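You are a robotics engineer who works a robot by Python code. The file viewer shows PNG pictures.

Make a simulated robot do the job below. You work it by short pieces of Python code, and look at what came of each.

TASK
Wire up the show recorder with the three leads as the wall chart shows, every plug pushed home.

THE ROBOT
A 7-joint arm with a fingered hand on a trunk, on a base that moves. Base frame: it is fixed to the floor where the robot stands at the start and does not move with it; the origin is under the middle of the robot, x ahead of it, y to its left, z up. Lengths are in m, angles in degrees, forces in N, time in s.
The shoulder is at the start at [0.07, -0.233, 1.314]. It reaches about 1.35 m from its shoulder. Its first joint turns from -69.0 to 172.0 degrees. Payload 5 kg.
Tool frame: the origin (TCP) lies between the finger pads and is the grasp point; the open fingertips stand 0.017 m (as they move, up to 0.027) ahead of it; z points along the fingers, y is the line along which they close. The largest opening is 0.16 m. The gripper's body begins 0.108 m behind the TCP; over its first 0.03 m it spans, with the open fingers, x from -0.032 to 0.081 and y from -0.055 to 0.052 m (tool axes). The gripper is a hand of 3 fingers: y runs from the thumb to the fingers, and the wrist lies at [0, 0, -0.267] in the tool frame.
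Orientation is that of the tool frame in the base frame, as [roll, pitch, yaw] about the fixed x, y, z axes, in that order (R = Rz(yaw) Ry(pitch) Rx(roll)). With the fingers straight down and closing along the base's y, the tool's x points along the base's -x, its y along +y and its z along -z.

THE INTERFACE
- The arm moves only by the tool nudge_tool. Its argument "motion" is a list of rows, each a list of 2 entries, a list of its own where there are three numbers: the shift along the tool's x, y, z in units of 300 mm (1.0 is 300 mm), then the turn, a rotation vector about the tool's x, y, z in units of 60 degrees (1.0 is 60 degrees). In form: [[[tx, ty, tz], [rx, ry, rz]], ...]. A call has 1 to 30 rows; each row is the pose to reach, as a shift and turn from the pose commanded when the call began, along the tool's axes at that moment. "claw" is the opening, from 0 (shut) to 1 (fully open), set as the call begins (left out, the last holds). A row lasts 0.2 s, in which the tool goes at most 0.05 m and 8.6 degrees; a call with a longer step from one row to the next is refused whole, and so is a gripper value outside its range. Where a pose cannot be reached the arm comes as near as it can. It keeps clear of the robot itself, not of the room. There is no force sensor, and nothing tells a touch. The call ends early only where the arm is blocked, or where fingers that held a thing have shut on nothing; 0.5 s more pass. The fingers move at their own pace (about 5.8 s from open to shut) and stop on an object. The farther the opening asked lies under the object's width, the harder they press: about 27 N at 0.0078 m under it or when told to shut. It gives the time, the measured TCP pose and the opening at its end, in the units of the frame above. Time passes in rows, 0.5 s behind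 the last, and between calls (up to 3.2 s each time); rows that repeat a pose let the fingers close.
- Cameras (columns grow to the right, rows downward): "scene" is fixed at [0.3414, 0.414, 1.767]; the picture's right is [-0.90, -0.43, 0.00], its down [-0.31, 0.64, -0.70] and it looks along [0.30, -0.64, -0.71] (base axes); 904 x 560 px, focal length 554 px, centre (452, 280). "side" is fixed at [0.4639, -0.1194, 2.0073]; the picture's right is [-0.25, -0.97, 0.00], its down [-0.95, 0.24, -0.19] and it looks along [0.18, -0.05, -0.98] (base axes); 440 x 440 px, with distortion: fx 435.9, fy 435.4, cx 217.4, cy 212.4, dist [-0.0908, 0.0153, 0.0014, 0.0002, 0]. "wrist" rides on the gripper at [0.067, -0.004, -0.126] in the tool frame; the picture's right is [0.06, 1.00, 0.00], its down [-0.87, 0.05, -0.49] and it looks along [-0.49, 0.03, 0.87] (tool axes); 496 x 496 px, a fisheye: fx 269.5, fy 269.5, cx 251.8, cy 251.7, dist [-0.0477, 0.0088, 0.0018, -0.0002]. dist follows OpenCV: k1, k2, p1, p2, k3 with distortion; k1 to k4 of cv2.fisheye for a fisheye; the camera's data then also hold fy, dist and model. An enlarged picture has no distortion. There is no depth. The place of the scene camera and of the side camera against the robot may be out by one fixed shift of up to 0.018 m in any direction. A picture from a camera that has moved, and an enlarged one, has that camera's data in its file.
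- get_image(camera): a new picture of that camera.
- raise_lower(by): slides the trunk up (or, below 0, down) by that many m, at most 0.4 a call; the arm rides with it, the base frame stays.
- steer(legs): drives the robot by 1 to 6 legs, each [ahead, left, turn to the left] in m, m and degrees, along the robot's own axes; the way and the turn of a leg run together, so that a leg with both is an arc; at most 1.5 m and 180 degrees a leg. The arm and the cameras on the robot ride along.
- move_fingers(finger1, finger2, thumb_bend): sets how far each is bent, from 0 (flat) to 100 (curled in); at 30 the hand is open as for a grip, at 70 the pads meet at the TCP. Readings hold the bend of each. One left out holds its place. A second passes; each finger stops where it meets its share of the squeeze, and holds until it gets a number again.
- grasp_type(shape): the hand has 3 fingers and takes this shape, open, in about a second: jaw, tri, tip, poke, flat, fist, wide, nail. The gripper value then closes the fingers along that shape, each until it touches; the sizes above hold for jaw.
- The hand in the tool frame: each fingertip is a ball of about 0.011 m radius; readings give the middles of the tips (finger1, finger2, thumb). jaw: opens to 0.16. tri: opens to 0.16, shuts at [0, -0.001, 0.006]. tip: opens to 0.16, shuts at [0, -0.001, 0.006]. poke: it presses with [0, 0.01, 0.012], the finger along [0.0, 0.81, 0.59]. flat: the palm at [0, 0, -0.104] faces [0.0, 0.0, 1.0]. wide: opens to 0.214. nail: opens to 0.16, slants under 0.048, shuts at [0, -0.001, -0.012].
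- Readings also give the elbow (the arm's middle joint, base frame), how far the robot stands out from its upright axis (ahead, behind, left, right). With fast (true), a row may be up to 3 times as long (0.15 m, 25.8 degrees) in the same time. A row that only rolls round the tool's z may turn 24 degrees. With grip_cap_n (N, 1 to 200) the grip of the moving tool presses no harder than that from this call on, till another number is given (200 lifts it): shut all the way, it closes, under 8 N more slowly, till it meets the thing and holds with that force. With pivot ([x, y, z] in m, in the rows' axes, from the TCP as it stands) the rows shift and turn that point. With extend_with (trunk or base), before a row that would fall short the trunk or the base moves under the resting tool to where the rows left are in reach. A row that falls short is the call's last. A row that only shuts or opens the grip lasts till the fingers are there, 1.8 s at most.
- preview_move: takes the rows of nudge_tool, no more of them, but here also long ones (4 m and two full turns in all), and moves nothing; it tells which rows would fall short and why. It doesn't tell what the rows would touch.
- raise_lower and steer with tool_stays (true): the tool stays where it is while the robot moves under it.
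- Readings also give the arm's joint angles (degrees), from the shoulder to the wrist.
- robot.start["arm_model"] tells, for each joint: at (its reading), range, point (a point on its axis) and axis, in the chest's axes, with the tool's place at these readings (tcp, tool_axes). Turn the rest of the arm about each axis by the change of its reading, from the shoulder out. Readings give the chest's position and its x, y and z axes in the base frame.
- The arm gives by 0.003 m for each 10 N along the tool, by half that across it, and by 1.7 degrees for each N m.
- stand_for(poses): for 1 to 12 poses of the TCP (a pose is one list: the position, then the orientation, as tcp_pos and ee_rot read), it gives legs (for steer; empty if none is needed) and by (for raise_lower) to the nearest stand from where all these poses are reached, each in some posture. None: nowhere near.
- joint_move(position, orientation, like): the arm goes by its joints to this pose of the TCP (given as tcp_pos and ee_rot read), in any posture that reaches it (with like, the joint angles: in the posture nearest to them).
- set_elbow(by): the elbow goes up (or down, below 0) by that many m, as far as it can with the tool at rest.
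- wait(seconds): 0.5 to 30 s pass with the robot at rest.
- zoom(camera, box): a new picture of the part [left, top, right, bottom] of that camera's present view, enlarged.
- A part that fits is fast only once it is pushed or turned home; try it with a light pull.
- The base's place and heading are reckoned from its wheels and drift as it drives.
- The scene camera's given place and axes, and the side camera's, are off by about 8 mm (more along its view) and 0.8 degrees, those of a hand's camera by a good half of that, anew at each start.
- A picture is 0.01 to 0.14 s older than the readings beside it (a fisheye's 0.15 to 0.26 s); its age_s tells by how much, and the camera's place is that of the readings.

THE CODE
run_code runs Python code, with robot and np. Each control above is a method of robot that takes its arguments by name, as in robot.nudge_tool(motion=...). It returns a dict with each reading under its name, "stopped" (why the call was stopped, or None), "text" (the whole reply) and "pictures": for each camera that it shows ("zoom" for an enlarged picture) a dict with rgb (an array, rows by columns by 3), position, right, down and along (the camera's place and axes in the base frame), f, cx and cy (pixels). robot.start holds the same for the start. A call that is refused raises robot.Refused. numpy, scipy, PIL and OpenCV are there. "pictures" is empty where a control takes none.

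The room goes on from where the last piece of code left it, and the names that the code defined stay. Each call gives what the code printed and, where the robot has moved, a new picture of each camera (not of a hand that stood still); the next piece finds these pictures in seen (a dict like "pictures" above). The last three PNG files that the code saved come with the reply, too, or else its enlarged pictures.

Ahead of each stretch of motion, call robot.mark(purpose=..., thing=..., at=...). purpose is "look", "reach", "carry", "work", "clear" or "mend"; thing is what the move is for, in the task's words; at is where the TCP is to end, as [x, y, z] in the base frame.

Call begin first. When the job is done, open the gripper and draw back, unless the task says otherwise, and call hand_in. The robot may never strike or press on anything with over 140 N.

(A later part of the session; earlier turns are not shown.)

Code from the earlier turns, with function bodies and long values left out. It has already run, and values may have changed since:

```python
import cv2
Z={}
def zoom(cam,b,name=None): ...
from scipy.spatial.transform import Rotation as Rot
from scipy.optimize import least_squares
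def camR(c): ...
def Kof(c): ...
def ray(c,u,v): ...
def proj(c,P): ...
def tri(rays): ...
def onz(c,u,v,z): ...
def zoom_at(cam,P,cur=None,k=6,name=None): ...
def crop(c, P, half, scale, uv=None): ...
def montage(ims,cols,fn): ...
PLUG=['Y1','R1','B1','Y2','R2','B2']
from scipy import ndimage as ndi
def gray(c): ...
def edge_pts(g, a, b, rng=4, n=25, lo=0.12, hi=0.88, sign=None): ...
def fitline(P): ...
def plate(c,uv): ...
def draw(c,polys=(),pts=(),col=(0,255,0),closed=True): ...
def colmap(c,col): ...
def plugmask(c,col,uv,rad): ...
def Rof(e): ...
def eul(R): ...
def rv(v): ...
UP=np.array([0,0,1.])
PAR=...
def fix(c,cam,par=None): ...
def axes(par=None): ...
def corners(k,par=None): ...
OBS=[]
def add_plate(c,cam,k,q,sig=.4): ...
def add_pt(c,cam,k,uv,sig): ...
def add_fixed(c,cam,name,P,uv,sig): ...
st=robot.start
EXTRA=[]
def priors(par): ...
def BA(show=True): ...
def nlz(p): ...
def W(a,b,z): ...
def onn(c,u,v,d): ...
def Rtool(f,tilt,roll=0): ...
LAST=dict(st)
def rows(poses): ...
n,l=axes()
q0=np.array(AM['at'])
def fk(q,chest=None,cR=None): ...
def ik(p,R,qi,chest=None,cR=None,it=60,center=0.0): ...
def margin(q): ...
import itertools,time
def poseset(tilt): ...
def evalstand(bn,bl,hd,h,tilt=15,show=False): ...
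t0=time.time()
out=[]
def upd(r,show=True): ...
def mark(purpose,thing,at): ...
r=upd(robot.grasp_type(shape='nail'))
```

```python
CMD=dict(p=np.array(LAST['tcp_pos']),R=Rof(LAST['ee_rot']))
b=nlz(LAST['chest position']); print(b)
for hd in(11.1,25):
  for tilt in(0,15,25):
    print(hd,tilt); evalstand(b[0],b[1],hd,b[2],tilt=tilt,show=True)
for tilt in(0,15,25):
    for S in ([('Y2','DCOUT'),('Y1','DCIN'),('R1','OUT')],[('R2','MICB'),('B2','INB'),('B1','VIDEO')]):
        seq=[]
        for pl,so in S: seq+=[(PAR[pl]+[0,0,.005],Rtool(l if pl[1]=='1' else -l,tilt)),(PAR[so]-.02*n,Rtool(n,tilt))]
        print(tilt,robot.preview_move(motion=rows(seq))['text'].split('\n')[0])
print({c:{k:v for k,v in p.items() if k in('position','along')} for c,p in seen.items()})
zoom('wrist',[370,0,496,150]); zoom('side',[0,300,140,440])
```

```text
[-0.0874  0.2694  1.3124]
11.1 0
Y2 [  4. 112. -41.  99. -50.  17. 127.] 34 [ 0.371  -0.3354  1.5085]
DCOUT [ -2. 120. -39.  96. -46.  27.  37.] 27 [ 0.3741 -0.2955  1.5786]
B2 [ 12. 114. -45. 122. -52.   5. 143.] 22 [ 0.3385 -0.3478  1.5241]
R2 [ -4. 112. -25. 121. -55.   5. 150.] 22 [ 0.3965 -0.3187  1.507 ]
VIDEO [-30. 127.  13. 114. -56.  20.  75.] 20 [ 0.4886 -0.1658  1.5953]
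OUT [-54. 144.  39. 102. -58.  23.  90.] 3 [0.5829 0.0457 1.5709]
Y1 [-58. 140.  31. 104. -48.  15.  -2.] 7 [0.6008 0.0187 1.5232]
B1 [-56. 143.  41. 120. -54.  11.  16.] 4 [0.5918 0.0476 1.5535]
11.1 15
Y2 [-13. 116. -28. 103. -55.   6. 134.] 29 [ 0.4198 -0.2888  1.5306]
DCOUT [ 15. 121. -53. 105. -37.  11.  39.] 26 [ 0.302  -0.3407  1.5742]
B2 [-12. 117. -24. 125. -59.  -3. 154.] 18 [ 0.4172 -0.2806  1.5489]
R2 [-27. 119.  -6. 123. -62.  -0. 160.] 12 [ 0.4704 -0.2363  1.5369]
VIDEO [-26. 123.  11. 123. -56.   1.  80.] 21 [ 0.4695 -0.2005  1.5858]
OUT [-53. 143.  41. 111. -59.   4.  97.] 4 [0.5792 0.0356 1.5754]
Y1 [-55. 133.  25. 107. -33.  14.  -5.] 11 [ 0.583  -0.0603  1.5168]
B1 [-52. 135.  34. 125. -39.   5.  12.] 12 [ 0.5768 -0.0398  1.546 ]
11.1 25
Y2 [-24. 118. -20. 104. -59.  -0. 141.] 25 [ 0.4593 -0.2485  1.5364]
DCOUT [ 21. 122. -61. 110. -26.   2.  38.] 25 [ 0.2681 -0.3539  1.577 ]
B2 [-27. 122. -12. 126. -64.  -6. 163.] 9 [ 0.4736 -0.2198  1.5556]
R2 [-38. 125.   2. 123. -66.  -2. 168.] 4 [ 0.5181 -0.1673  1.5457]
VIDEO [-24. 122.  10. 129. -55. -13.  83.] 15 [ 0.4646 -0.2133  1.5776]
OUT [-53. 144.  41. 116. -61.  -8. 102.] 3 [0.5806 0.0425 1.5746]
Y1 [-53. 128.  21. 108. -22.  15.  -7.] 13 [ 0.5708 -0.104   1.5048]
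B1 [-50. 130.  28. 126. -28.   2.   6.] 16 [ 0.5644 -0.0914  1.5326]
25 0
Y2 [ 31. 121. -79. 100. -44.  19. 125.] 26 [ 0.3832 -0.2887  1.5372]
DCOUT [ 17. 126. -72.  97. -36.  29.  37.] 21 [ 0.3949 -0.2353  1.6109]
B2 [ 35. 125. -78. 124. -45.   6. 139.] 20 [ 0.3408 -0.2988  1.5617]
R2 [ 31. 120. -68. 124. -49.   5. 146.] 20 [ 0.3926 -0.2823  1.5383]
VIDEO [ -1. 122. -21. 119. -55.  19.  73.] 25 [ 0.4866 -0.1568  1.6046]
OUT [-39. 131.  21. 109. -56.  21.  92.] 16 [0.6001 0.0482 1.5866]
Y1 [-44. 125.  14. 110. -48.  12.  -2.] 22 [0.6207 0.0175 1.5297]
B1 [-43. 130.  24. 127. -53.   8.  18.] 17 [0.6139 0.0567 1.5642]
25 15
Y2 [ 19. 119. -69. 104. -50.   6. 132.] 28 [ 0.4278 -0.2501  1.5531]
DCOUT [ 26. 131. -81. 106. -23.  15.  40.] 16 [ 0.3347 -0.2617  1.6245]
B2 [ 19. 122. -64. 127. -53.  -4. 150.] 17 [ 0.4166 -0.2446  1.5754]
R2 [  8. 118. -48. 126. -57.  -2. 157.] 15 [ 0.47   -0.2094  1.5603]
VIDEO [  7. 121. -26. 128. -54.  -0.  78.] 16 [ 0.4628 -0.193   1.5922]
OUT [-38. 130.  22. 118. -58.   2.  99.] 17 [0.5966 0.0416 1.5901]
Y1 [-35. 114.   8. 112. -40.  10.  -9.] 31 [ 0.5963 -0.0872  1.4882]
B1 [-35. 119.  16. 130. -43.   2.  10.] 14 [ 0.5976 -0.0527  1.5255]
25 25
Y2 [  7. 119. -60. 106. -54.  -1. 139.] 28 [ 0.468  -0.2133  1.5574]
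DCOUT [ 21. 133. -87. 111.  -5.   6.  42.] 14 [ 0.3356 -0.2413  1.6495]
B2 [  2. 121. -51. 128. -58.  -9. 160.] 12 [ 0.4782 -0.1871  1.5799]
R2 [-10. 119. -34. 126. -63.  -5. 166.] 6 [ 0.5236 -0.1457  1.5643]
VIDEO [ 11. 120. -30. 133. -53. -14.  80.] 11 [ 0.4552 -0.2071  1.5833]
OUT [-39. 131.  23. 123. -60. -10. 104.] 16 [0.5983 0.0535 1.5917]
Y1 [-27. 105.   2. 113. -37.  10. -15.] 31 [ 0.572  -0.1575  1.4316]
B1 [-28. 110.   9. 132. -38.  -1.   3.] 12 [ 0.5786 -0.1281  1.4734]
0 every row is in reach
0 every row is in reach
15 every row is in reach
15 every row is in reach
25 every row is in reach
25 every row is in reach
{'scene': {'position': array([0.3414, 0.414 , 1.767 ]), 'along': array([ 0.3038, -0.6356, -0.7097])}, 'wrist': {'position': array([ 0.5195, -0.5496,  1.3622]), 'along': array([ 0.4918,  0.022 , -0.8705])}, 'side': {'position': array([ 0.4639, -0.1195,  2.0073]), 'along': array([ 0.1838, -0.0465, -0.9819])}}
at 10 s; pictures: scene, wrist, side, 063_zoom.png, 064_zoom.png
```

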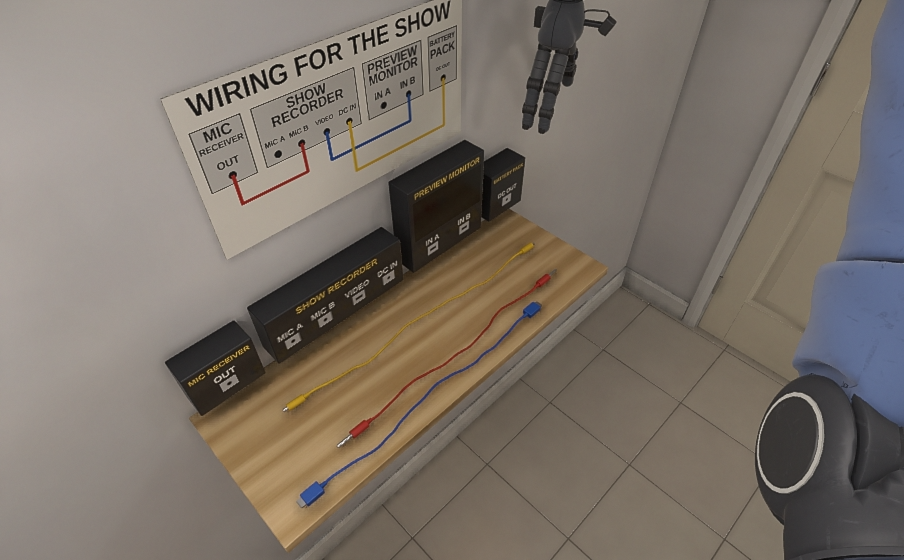

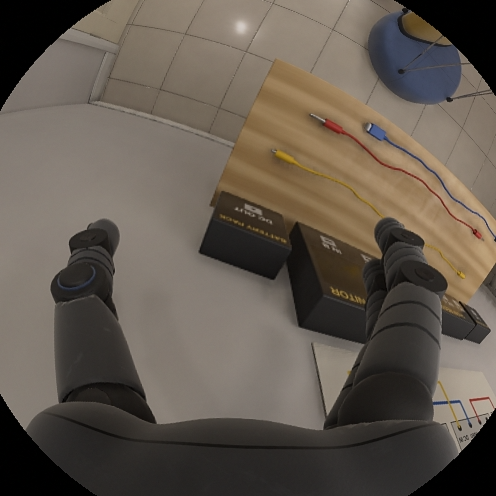

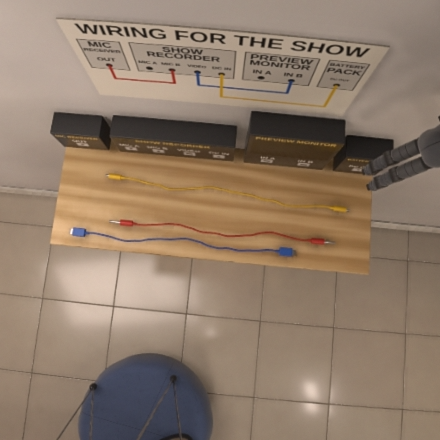

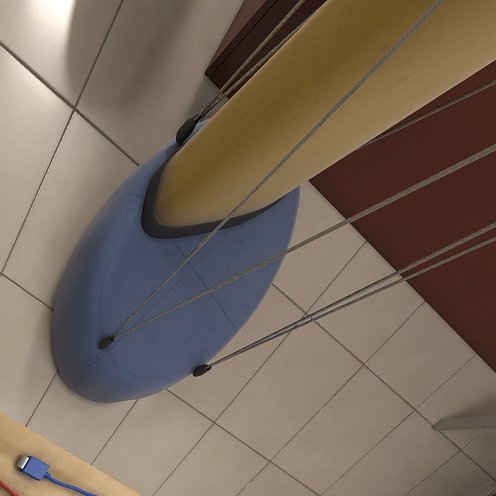

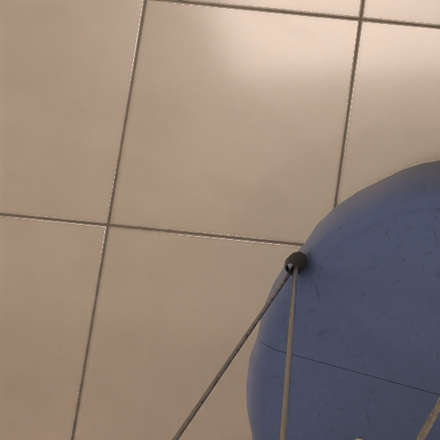

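```python
def zoomP(cam,P,k=6,view=None):
    c=robot.get_image(camera=cam)['pictures'][cam] if CUR.get(cam) is None else CUR[cam]; CUR[cam]=c
    u,v=proj(fix(c,view or cam),P); H,Wd=c['rgb'].shape[:2]; w,h=Wd/k/2,H/k/2
    u=min(max(u,w),Wd-w); v=min(max(v,h),H-h)
    return zoom(cam,[round(u-w),round(v-h),round(u+w),round(v+h)])
CUR={}
def plate2(c,cam,k,rng=8):
    g=gray(c); q=proj(fix(c,cam),corners(k))
    for rg in(rng,3,2):
        L=[]
        for i in range(4):
            a,b=q[i],q[(i+1)%4]; t=b-a; nr=np.array([t[1],-t[0]]); sg=-1 if nr@(a-q.mean(0))>0 else 1
            L.append(fitline(edge_pts(g,a,b,rg,sign=sg)))
        q=np.array([(lambda h:h[:2]/h[2])(np.cross(L[i-1],L[i])) for i in range(4)])
    return q
OBS[:]=[o for o in OBS if o[1]!='w0' and not o[2].startswith('tip')]; PAR.pop('w0'); PAR['w1']=np.zeros(6)
ims=[]
for k in['DCOUT','INB']:
    c=zoomP('wrist',PAR[k]); q=plate(c,proj(fix(c,'w1'),PAR[k])); add_plate(c,'w1',k,q); ims.append(draw(c,[q])['rgb']); print(k,q.mean(0)-proj(fix(c,'w1'),PAR[k]))
for k in['Y2','R2','B2','Y1','R1']:
    c=zoomP('wrist',PAR[k]); dep=(PAR[k]-c['position'])@c['along']
    uv,h=plugmask(c,k[0],proj(fix(c,'w1'),PAR[k]),int(c['f']/dep*.0048)); add_pt(c,'w1',k,uv,1.2); ims.append(draw(c,[h])['rgb'])
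BA()
from scipy.interpolate import CubicSpline,PchipInterpolator
def path(vias,N=None,vmax=.04,wmax=7.):
    """smooth rows through via poses [(p,R),..] from the commanded pose"""
    ps=[CMD['p']]+[np.array(v[0],float) for v in vias]; Rs=[CMD['R']]+[v[1] for v in vias]
    Rm=Rs[len(Rs)//2]; rs=[Rot.from_matrix(R@Rm.T).as_rotvec() for R in Rs]
    d=[max(np.linalg.norm(ps[i+1]-ps[i])/vmax,np.degrees(np.linalg.norm(rs[i+1]-rs[i]))/wmax,1e-4) for i in range(len(vias))]
    s=np.r_[0,np.cumsum(np.array(d)**.75)]; sp=PchipInterpolator(s,np.c_[nlz(np.array(ps)),rs])
    M=N or 2
    while True:
        t=np.arange(M+1)/M; u=t-.6*np.sin(2*np.pi*t)/(2*np.pi); X=sp(u*s[-1])
        if np.linalg.norm(np.diff(X[:,:3],axis=0),axis=1).max()<=min(vmax*1.2,.049) and np.degrees(np.linalg.norm(np.diff(X[:,3:],axis=0),axis=1).max())<=min(wmax*1.2,8.4): break
        M+=1
    return [(W(*x[:3]),rv(x[3:])@Rm) for x in X[1:]]
def run(poses,show=True,**kw):
    for i in range(0,len(poses),30):
        ch=poses[i:i+30]; r=robot.nudge_tool(motion=rows(ch),**kw); kw={}
        CUR.clear(); upd(r,show and(i+30>=len(poses) or bool(r['stopped'])))
        if r['stopped']:
            print(r['text']); CMD.update(p=np.array(r['tcp_pos']),R=Rof(r['ee_rot'])); return r
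        CMD.update(p=np.array(ch[-1][0]),R=ch[-1][1])
    if show: print('err mm',nlz(np.array(r['tcp_pos'])-CMD['p'])*1000,'deg',np.degrees(Rot.from_matrix(Rof(r['ee_rot'])@CMD['R'].T).as_rotvec()))
    return r
n,l=axes(); y=nlz(PAR['Y2'])
tgt=W(y[0]-.012,y[1]+.018,y[2]+.05); R=Rtool(-l,15)
ps=path([(W(.675,-.265,1.10),Rtool(n*.6-l,10)),(tgt,R)],N=24); print(len(ps),robot.preview_move(motion=rows(ps))['text'])
mark('reach','yellow lead plug',tgt)
r=run(ps,claw=.026/.16)
```

```text
DCOUT [-18.3424 -15.5772]
INB [-15.3532 -10.22  ]
cost 18.3521426004948 216
scene [-0.0061  0.0045  0.009   0.017  -0.0033 -0.007 ] +- [0.0053 0.0059 0.0087 0.0025 0.0037 0.0038]
side [ 0.0049  0.0013 -0.0052  0.0074 -0.0025 -0.0071] +- [0.005  0.005  0.0081 0.0027 0.0019 0.0048]
wrist [ 0.0001  0.     -0.0022  0.0021 -0.0056  0.0064] +- [0.0029 0.0029 0.0048 0.0033 0.0034 0.0045]
shift [ 0.0034 -0.0012 -0.0064] +- [0.0059 0.0073 0.0069]
yaw [-0.3508] +- [0.005]
pw [0.0286 0.0226] +- [0.0004 0.0003]
zt [0.8912] +- [0.0077]
OUT [0.9008 0.1083 0.977 ] +- [0.0067 0.0084 0.0069]
MICA [ 0.8585 -0.0076  0.9767] +- [0.0061 0.0071 0.0069]
MICB [ 0.8348 -0.0723  0.9766] +- [0.0058 0.0063 0.0069]
VIDEO [ 0.8084 -0.1446  0.9767] +- [0.0054 0.0056 0.0069]
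DCIN [ 0.7832 -0.2132  0.9766] +- [0.0051 0.0049 0.0069]
INA [ 0.7426 -0.3245  0.9766] +- [0.0047 0.0039 0.0069]
INB [ 0.7112 -0.4102  0.9765] +- [0.0044 0.0034 0.0069]
DCOUT [ 0.6642 -0.5388  0.9763] +- [0.0041 0.0031 0.007 ]
Y1 [0.8233 0.0579 0.8971] +- [0.0059 0.0077 0.0077]
R1 [0.6941 0.0551 0.8983] +- [0.005  0.0076 0.0077]
B1 [0.7024 0.1814 0.8975] +- [0.0054 0.009  0.0077]
Y2 [ 0.5913 -0.4881  0.8971] +- [0.0038 0.0031 0.0077]
R2 [ 0.5249 -0.4072  0.8983] +- [0.0037 0.0033 0.0077]
B2 [ 0.5194 -0.3194  0.8979] +- [0.0037 0.0038 0.0077]
cornerR [ 0.4092 -0.5133  0.8911] +- [0.0039 0.0033 0.0077]
w1 [ 0.      0.     -0.      0.0002 -0.0006  0.0007] +- [0.0004 0.0004 0.0004 0.002  0.002  0.0021]
[]
24 every row is in reach
fingertips at the last pose, as now bent (base frame): [[0.673, -0.485, 0.939], [0.663, -0.512, 0.947], [0.497, -0.435, 0.943]]
{'stopped': None, 'time': 16.2, 'tcp_pos': [0.5841, -0.4661, 0.9476], 'ee_rot': [-179.9, 15.0, 69.9], 'finger_gap': 0.0255, 'bend': [69.0, 69.0, 54.0], 'fingertips': [[0.0142, 0.0227, -0.0118], [-0.0147, 0.0232, -0.0122], [0.0, -0.0254, -0.0133]], 'joint angles': [3.2, 112.0, -30.1, 106.4, -69.1, 2.8, 133.4], 'chest position': [0.0103, 0.2835, 1.3127]} nlz [ 0.7087 -0.237   0.9476]
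err mm [-2.3197  0.2287  0.4545] deg [ 0.0332  0.0907 -0.026 ]
at 16 s; pictures: scene, wrist, side, 071_zoom.png, 072_zoom.png, 073_zoom.png
```

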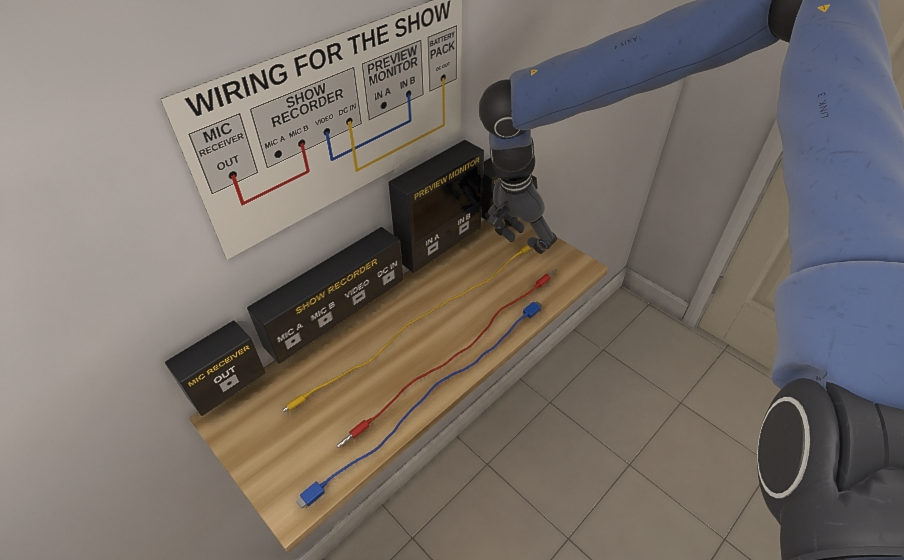

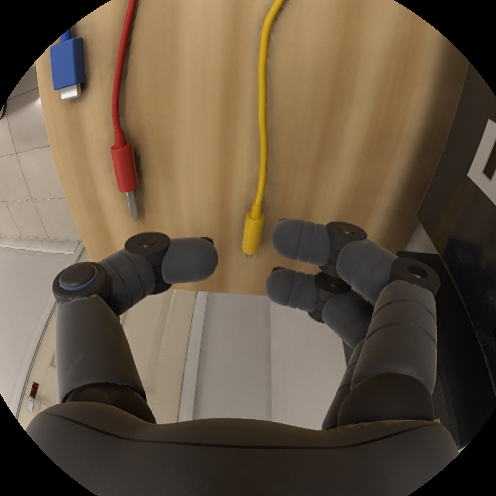

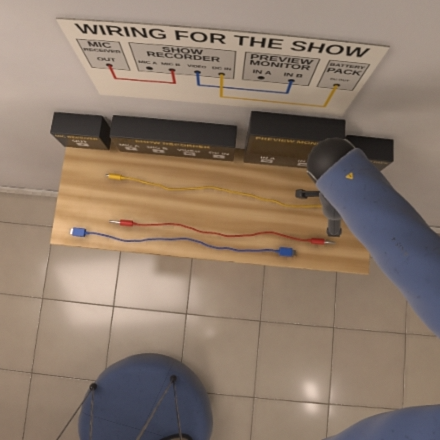

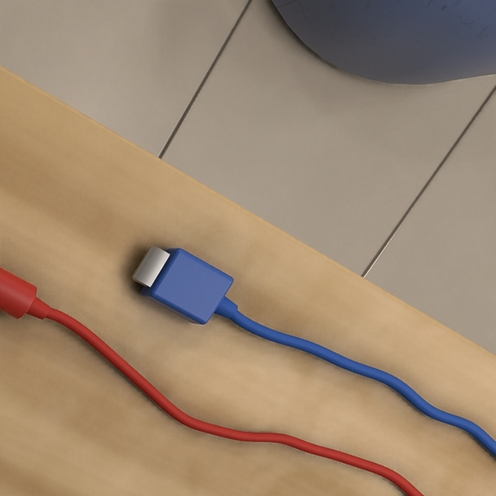

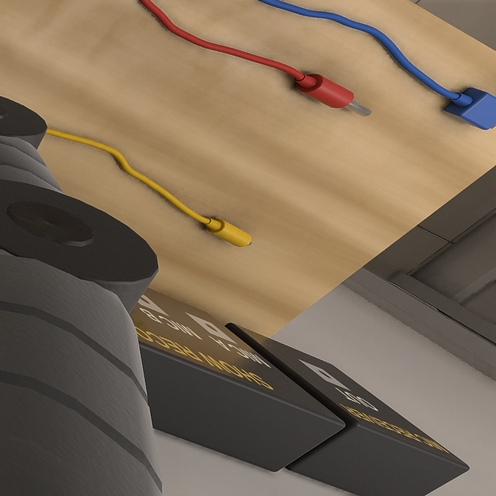

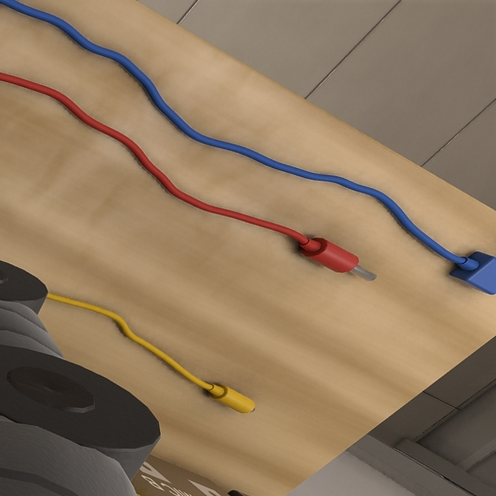

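```python
zoom('wrist',[120,170,380,430],'n_all'); zoom('wrist',[145,215,228,298],'n_th'); zoom('wrist',[255,205,365,315],'n_f')
montage([Z[k]['rgb'] for k in['n_all','n_th','n_f']],3,'m1.png')
Z['n_sc']=zoomP('scene',np.array(LAST['tcp_pos'])+[0,0,.04]); Z['n_si']=zoomP('side',np.array(LAST['tcp_pos'])+[0,0,.04])
def bright(a,g=.6): return (255*(a/255.)**g).astype(np.uint8)
montage([bright(Z['n_sc']['rgb']),bright(Z['n_si']['rgb'])],2,'m2.png')
PAR['w2']=np.zeros(6); ims=[]; POSE={'w2':dict(LAST)}
for k in['Y2','R2','B2']:
    c=zoomP('wrist',PAR[k],k=4.5); Z['w2',k]=c; dep=(PAR[k]-c['position'])@c['along']
    uv,h=plugmask(c,k[0],proj(fix(c,'w2'),PAR[k]),int(c['f']/dep*.0048)); ims.append(draw(c,[h],[proj(fix(c,'w2'),PAR[k])])['rgb'])
c=zoomP('wrist',PAR['INB'],k=4); Z['w2','INB']=c; ims.append(draw(c,[proj(fix(c,'w2'),corners('INB'))])['rgb'])
Z['w2','full']=CUR['wrist']
montage(ims,4,'m3.png')
```

```text
at 16 s; pictures: m1.png, m2.png, m3.png
```

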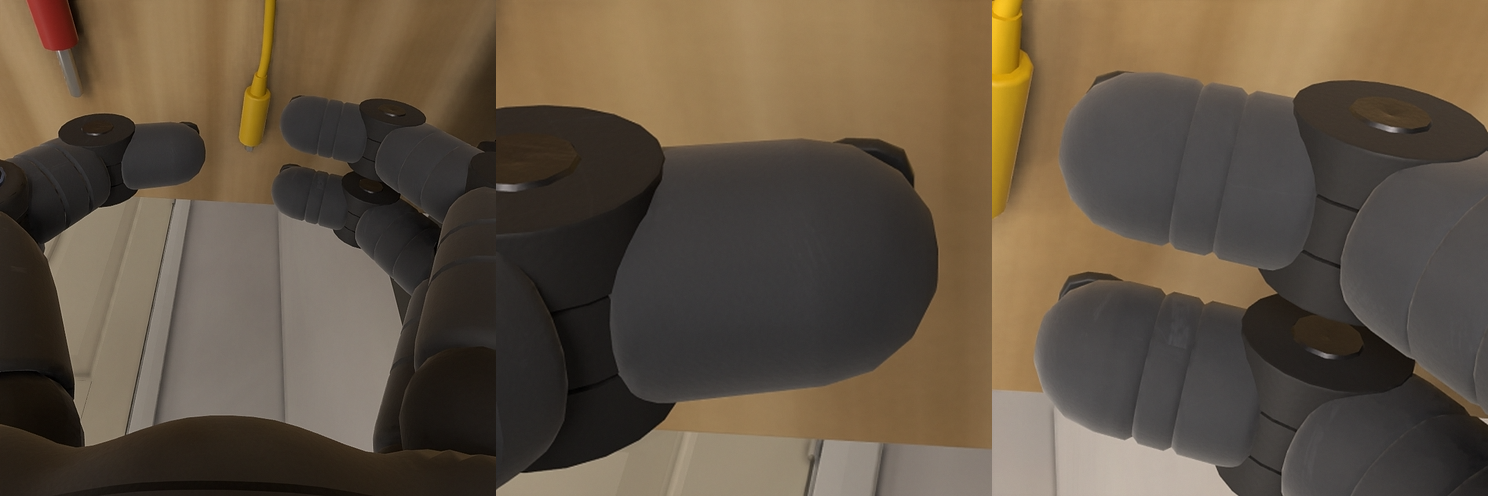

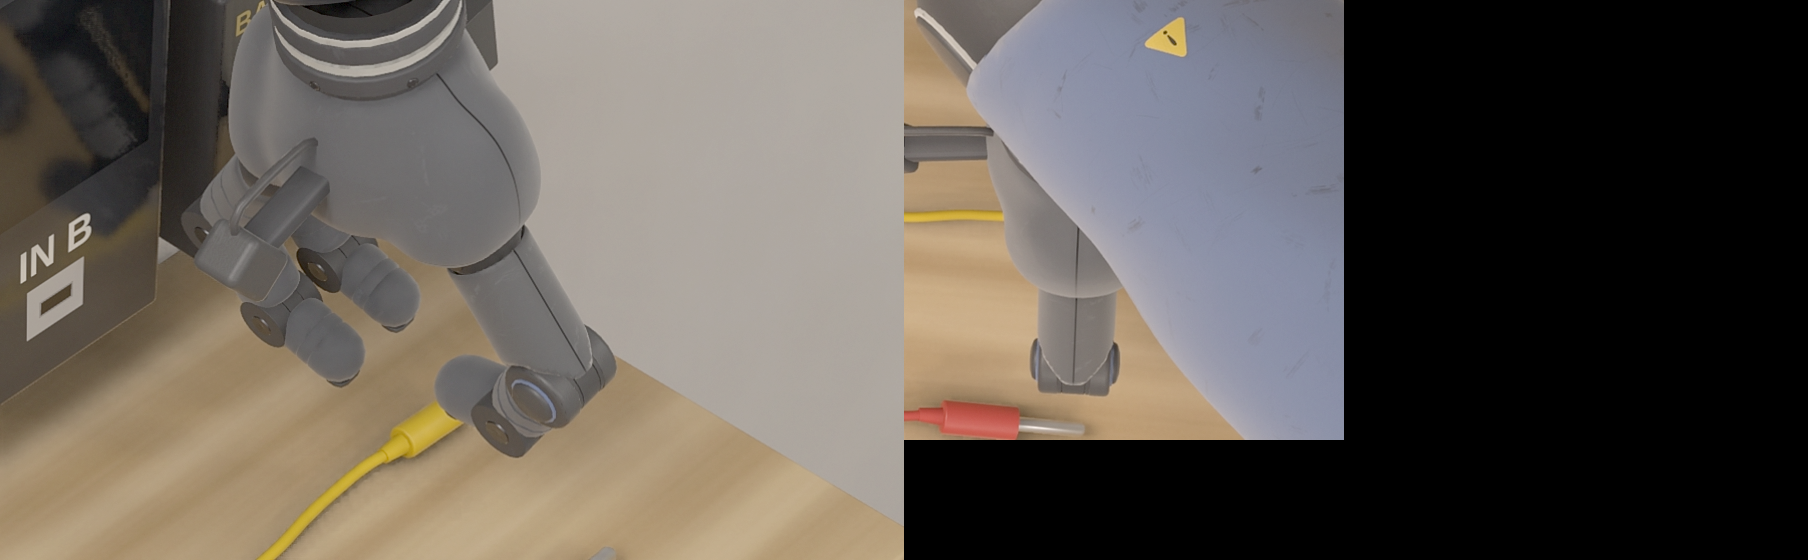

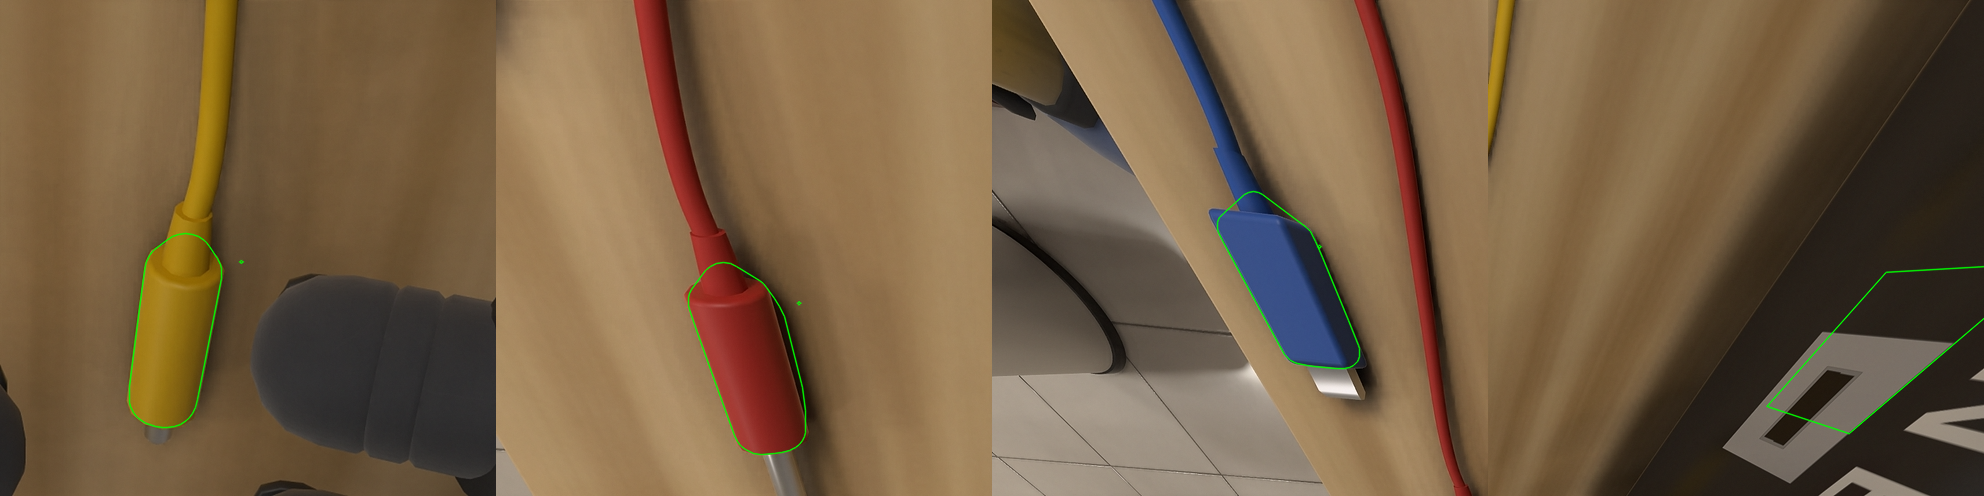

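```python
DIM=dict(Y=np.array([.030,.012,.012]),R=np.array([.032,.0145,.0145]),B=np.array([.030,.021,.013]))
PIN=dict(Y=(.0095,.0055,.0055),R=(.030,.00635,.00635),B=(.010,.014,.0045))
_th=np.linspace(0,2*np.pi,36,endpoint=False)
_sp=np.array([v for v in itertools.product([0,.45,1],repeat=3) if max(v)==1]); _sp/=np.linalg.norm(_sp,axis=1)[:,None]
def bodypts(col,dim):
    L,w,h=dim[0],dim[1],dim[2]
    if col=='B':
        r=.0015; return np.concatenate([np.array(s)*(np.array([L,w,h])/2-r+r*_sp) for s in itertools.product([-1,1],repeat=3)])
    return np.concatenate([np.c_[np.full(36,x),rr*np.cos(_th),rr*np.sin(_th)] for x,rr in[(L/2,w/2),(-L/2+.0007,w/2),(-L/2,w/2-.0007)]])
def pinpts(col,dim):
    L=dim[0]; pl,w,h=PIN[col]
    if col=='B': return np.array([[x,a*w/2,b*h/2] for x in(L/2,L/2+pl) for a in(-1,1) for b in(-1,1)])
    return np.concatenate([np.c_[np.full(36,x),rr*np.cos(_th),rr*np.sin(_th)] for x,rr in[(L/2,w/2),(L/2+pl-.0015,w/2),(L/2+pl,w/2-.001)]])
def plugR(x): return Rot.from_euler('ZYX',[x[3],-x[4],x[5]]).as_matrix()   # yaw, nose-up pitch, roll
def place(x,P): return P@plugR(x).T+x[:3]
def hull(uv):
    return uv[cv2.convexHull(uv.astype(np.float32),returnPoints=False)[:,0]]
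def normals(h):
    t=np.roll(h,-1,0)-h; nr=np.c_[t[:,1],-t[:,0]]/(np.linalg.norm(t,axis=1)[:,None]+1e-12)
    return nr*np.sign(np.sum(nr*(h-h.mean(0)),1))[:,None]
def sdist(h,pts):
    nr=normals(h); return (pts@nr.T-np.sum(nr*h,1)).max(1)
def cmaps(c,col):
    r,g,b=[ndi.gaussian_filter(c['rgb'][...,i].astype(float),.6)+1 for i in range(3)]
    if col=='Y': return (1-b/g)-0.62
    if col=='R': return (r-2*g+b)/(r+15)-0.25
    return (b-r)/(b+r)-0.14
def edges_for(c,cam,col,x,rng=6,step=3,dim=None):
    h=hull(proj(fix(c,cam),place(x,bodypts(col,DIM[col] if dim is None else dim)))); nr=normals(h); m=cmaps(c,col)
    rgb=[ndi.gaussian_filter(c['rgb'][...,i].astype(float),.6) for i in range(3)]
    seg=np.linalg.norm(np.roll(h,-1,0)-h,axis=1); cs=np.r_[0,np.cumsum(seg)]; out=[]; s=np.arange(-rng-2,rng+2.01,.25)
    for d in np.arange(0,cs[-1],step):
        i=min(np.searchsorted(cs,d,'right')-1,len(h)-1); p=h[i]+(h[(i+1)%len(h)]-h[i])*(d-cs[i])/seg[i]; q=p+s[:,None]*nr[i]
        if q.min()<1 or q[:,0].max()>m.shape[1]-1 or q[:,1].max()>m.shape[0]-1: continue
        v=ndi.map_coordinates(m,[q[:,1]-.5,q[:,0]-.5],order=1); j=np.where((v[:-1]>0)&(v[1:]<=0))[0]
        if len(j)!=1 or j[0]<8 or j[0]>len(s)-10: continue
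        j=j[0]; V=np.array([ndi.map_coordinates(a,[q[:,1]-.5,q[:,0]-.5],order=1) for a in rgb]); V=V-V.mean(0)*.8
        gr=np.sum(np.diff(V,axis=1)**2,0)[j-7:j+8]; sj=np.sum(gr*(s[j-7:j+8]+.125))/gr.sum()
        out.append(p+sj*nr[i])
    return np.array(out).reshape(-1,2)
def fitplug(views,col,x0,sig,fitdim=False,rngs=(14,7,4,3),show=True):
    x=np.array(x0,float); dim=DIM[col].copy(); sig=np.array(sig,float)
    for rg in rngs:
        E=[edges_for(c,cam,col,x,rg,dim=dim) for c,cam in views]; FC=[fix(c,cam) for c,cam in views]
        def res(z):
            d=z[6:9] if fitdim else dim; P=place(z,bodypts(col,d))
            return np.concatenate([sdist(hull(proj(fc,P)),e)/1.0 for fc,e in zip(FC,E)]+[(z[:6]-x0)/sig]+([(z[6:9]-DIM[col])/.003] if fitdim else []))
        s=least_squares(res,np.r_[x,dim] if fitdim else x,x_scale=np.r_[[.001]*3,[.03]*3,[.001]*3][:9 if fitdim else 6],loss='cauchy',f_scale=max(rg/5,.7))
        x=s.x[:6]; dim=s.x[6:9] if fitdim else dim
    sd=np.sqrt(np.diag(np.linalg.pinv(s.jac.T@s.jac))); ims=[]
    for fc,e,(c,cam) in zip(FC,E,views):
        h=hull(proj(fc,place(x,bodypts(col,dim)))); hp=hull(proj(fc,place(x,pinpts(col,dim)))); al=np.r_[h,hp]
        half=int(np.ptp(al,axis=0).max()/2+25); cc=crop(fc,None,half,220/half,uv=(al.min(0)+al.max(0))/2)
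        ims.append(draw(cc,[hull(proj(cc,place(x,bodypts(col,dim)))),hull(proj(cc,place(x,pinpts(col,dim))))])['rgb'])
    if show: print(col,'nlz',nlz(x[:3]),'yaw(rel) pitch roll',np.round(np.degrees(x[3:]-[PAR['yaw'][0],0,0]),1),'sd',np.round(sd[:3]*1000,2),np.round(np.degrees(sd[3:6]),1),'dim',dim*1000,'med px',[round(float(np.median(np.abs(sdist(hull(proj(fc,place(x,bodypts(col,dim)))),e)))),2) if len(e) else None for fc,e in zip(FC,E)],[len(e) for e in E])
    return x,dim,ims,E
X={};ims=[];EE={}
for k in PLUG:
    yw=PAR['yaw'][0]+(np.pi/2 if k[1]=='1' else -np.pi/2)
    x,dim,im,E=fitplug([(Z['scene',k],'scene'),(Z['side',k],'side')],k[0],np.r_[PAR[k],yw,0,0],[.005]*3+[.1,.1,.05],fitdim=True); X[k]=x; ims+=im; EE[k]=E
montage(ims,4,'m1.png')
```

```text
Y nlz [0.7535 0.3385 0.8973] yaw(rel) pitch roll [87.  -0.  -0.5] sd [0.12 0.11 0.21] [0.8 1.3 3.1] dim [32.1415 12.6934 12.    ] med px [0.15, 0.31] [76, 61]
R nlz [0.6331 0.2915 0.8982] yaw(rel) pitch roll [89.9  0.   0.1] sd [0.07 0.08 0.17] [0.5 1.  2.8] dim [32.2593 14.9396 14.5   ] med px [0.09, 0.17] [97, 68]
B nlz [0.5974 0.4119 0.8969] yaw(rel) pitch roll [89.7 -0.7 -0.6] sd [0.08 0.07 0.18] [0.4 1.  2. ] dim [31.5307 20.5041 13.0016] med px [0.05, 0.15] [134, 68]
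Y nlz [ 0.7232 -0.2564  0.8967] yaw(rel) pitch roll [-93.3   0.6   0.2] sd [0.07 0.18 0.2 ] [0.6 1.1 2.9] dim [32.4619 12.604  12.    ] med px [0.13, 0.13] [65, 64]
R nlz [ 0.633  -0.203   0.8978] yaw(rel) pitch roll [-90.1   0.2  -0.2] sd [0.06 0.15 0.18] [0.4 0.9 2.8] dim [32.4803 14.8748 14.5   ] med px [0.11, 0.1] [78, 69]
B nlz [ 0.5981 -0.1229  0.8963] yaw(rel) pitch roll [-90.1   0.2   0.5] sd [0.06 0.13 0.19] [0.4 0.9 1. ] dim [31.6686 20.5553 12.6378] med px [0.19, 0.23] [94, 76]
at 16 s; pictures: m1.png
```

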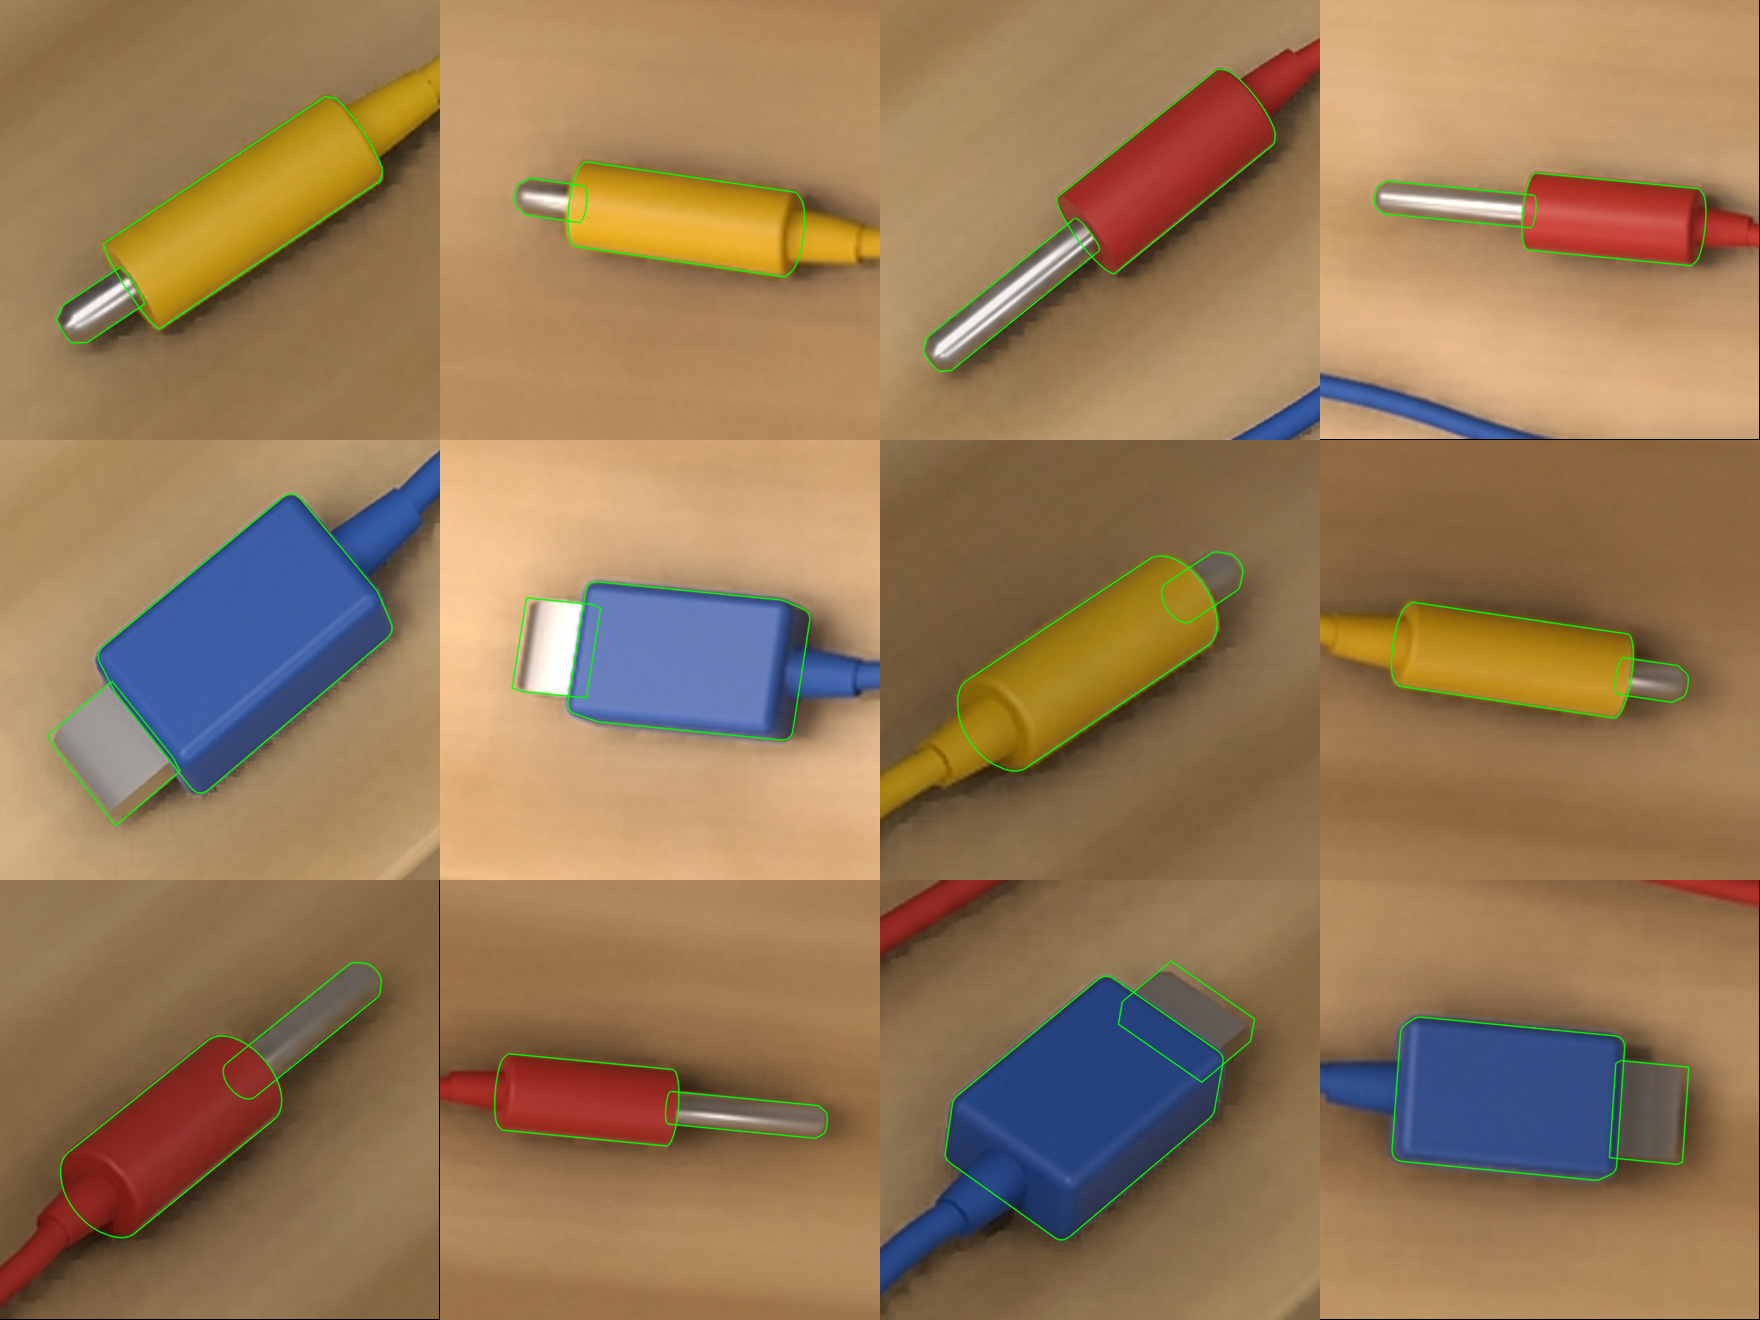

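```python
DIM=dict(Y=np.array([.032,.0125,.0125]),R=np.array([.032,.0147,.0147]),B=np.array([.0315,.0205,.0128]))
w1c={o[2]:o[0] for o in OBS if o[1]=='w1'}
OBS[:]=[o for o in OBS if o[2] not in PLUG]
SIL=[]
for k in PLUG:
    PAR[k]=X[k].copy()
    for cam,e in zip(['scene','side'],EE[k]): SIL.append((Z[cam,k],cam,k,e[::3]))
ims=[]
for k in['Y2','R2','B2']:
    for cam,c in[('w1',w1c[k]),('w2',Z['w2',k])]:
        x0=X[k].copy()
        if cam=='w2':
            dep=(x0[:3]-c['position'])@c['along']; uv,h=plugmask(c,k[0],proj(fix(c,cam),x0[:3]),int(c['f']/dep*.0048)); x0[:3]=onz(fix(c,cam),*uv,x0[2]+.008)
        x,dim,im,E=fitplug([(c,cam)],k[0],x0,[.01]*3+[.02,.02,.02]); ims+=im; SIL.append((c,cam,k,E[0][::3]))
c=Z['w2','INB']; g=gray(c); q=np.array([(335,332),(466,343),(302,483),(235,447)],float)
def refine_quad(c,q,rngs=(4,2)):
    g=gray(c)
    for rg in rngs:
        L=[]
        for i in range(4):
            a,b=q[i],q[(i+1)%4]; t=b-a; nr=np.array([t[1],-t[0]]); sg=-1 if nr@(a-q.mean(0))>0 else 1
            L.append(fitline(edge_pts(g,a,b,rg,sign=sg)))
        q=np.array([(lambda h:h[:2]/h[2])(np.cross(L[i-1],L[i])) for i in range(4)])
    return q
q=refine_quad(c,q); add_plate(c,'w2','INB',q,.7); ims.append(draw(c,[q])['rgb'])
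for col in 'YRB': PAR['d'+col]=DIM[col].copy()
RAD=dict(Y=.00625,R=.00735,B=.0064)
def silres(par):
    r=[sdist(hull(proj(fix(c,cam,par),place(par[k],bodypts(k[0],par['d'+k[0]])))),e)/.8 for c,cam,k,e in SIL]
    return np.concatenate(r+[par[k][4:]/.01 for k in PLUG]+[(par['d'+c]-DIM[c])/.002 for c in 'YRB'])
EXTRA[:]=[silres]
t0=time.time(); BA(); print(time.time()-t0)
montage(ims,4,'m1.png')
def tipsW(r=None):
    r=r or LAST; return np.array(r['tcp_pos'])+np.array(r['fingertips'])@Rof(r['ee_rot']).T
def ballpoly(c,P,rad=.011):
    d=P-c['position']; d/=np.linalg.norm(d); a=np.cross(d,[1,0,0]); a/=np.linalg.norm(a); b=np.cross(d,a)
    return proj(c,P+rad*(np.cos(_th)[:,None]*a+np.sin(_th)[:,None]*b))
montage([bright(draw(fix(Z[k],cam),[ballpoly(fix(Z[k],cam),P) for P in tipsW()])['rgb']) for k,cam in[('n_sc','scene'),('n_th','w2'),('n_f','w2')]],2,'m2.png')
```

```text
Y nlz [ 0.7226 -0.2573  0.9023] yaw(rel) pitch roll [-92.9   0.5   0.2] sd [0.43 0.4  2.69] [0.3 1.1 1.1] dim [32.  12.5 12.5] med px [0.19] [77]
Y nlz [ 0.7119 -0.264   0.9079] yaw(rel) pitch roll [-92.9  -0.6   0.4] sd [0.11 0.34 0.43] [0.1 0.6 1.2] dim [32.  12.5 12.5] med px [0.15] [143]
R nlz [ 0.6334 -0.2047  0.9026] yaw(rel) pitch roll [-89.9   0.4  -0.2] sd [0.07 0.62 2.02] [0.3 1.1 1.1] dim [32.  14.7 14.7] med px [0.07] [70]
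R nlz [ 0.6238 -0.2124  0.9079] yaw(rel) pitch roll [-91.2  -2.1  -0. ] sd [0.31 0.13 0.44] [0.6 1.1 1.2] dim [32.  14.7 14.7] med px [0.16] [128]
B nlz [ 0.5919 -0.1069  0.865 ] yaw(rel) pitch roll [-90.2   0.    4.8] sd [0.08 1.55 3.14] [0.5 1.1 1.7] dim [31.5 20.5 12.8] med px [0.18] [71]
B nlz [ 0.5989 -0.1329  0.9192] yaw(rel) pitch roll [-89.2   0.9  22.1] sd [0.59 0.18 0.81] [0.5 0.6 0.8] dim [31.5 20.5 12.8] med px [0.07] [129]
cost 144.99304903001104 747
scene [-0.0028 -0.0006  0.0171  0.018  -0.0035 -0.0058] +- [0.0049 0.0049 0.0066 0.0016 0.0033 0.0035]
side [ 0.0036  0.0037  0.0018  0.0085 -0.0029 -0.0064] +- [0.0049 0.0047 0.0065 0.0021 0.0015 0.0045]
wrist [ 0.0052 -0.0025 -0.0084  0.0005 -0.001   0.0087] +- [0.0009 0.0026 0.0035 0.0019 0.0031 0.0039]
shift [ 0.0001 -0.0089 -0.0078] +- [0.0052 0.0053 0.0066]
yaw [-0.3498] +- [0.0047]
pw [0.028  0.0221] +- [0.0001 0.0001]
zt [0.9032] +- [0.0042]
OUT [0.8869 0.0975 0.988 ] +- [0.003  0.0022 0.0042]
MICA [ 0.8455 -0.0161  0.9877] +- [0.0025 0.0019 0.0042]
MICB [ 0.8224 -0.0795  0.9876] +- [0.0022 0.0017 0.0042]
VIDEO [ 0.7965 -0.1504  0.9876] +- [0.0019 0.0015 0.0042]
DCIN [ 0.772  -0.2177  0.9875] +- [0.0016 0.0014 0.0042]
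INA [ 0.7322 -0.3269  0.9874] +- [0.0012 0.0011 0.0042]
INB [ 0.7015 -0.411   0.9872] +- [0.0009 0.0009 0.0042]
DCOUT [ 0.6555 -0.537   0.9872] +- [0.0008 0.0007 0.0042]
Y1 [0.8116 0.049  0.9096 1.1683 0.0011 0.0007] +- [0.0028 0.0019 0.0043 0.0088 0.0093 0.01  ]
R1 [ 0.6849  0.0462  0.9108  1.2197  0.0002 -0.0005] +- [0.0027 0.0018 0.0042 0.0075 0.0092 0.01  ]
B1 [ 0.6925  0.1692  0.9099  1.2161 -0.007   0.0019] +- [0.0033 0.002  0.0043 0.0069 0.0088 0.0093]
Y2 [ 0.5836 -0.4886  0.9092 -1.9758  0.0108 -0.0004] +- [0.0009 0.0007 0.0042 0.0051 0.0072 0.0099]
R2 [ 0.5185 -0.4091  0.9104 -1.9211  0.0014 -0.0004] +- [0.001  0.0009 0.0042 0.0056 0.0055 0.0099]
B2 [ 0.5133 -0.3234  0.9093 -1.9215 -0.002  -0.0064] +- [0.0012 0.0011 0.0042 0.0062 0.0058 0.0084]
cornerR [ 0.4053 -0.5128  0.9031] +- [0.0013 0.0016 0.0043]
w1 [ 0.      0.     -0.0001 -0.0001  0.0011 -0.0002] +- [0.0004 0.0004 0.0004 0.0018 0.0019 0.0017]
w2 [ 0.     -0.      0.      0.0001 -0.0013  0.0011] +- [0.0004 0.0004 0.0004 0.0017 0.0019 0.0017]
dY [0.0317 0.0125 0.0125] +- [0.0001 0.     0.002 ]
dR [0.0318 0.0147 0.0147] +- [0.0001 0.0001 0.002 ]
dB [0.031  0.0201 0.0123] +- [0.0001 0.0001 0.0002]
[]
10.89018726348877
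at 16 s; pictures: m1.png, m2.png
```

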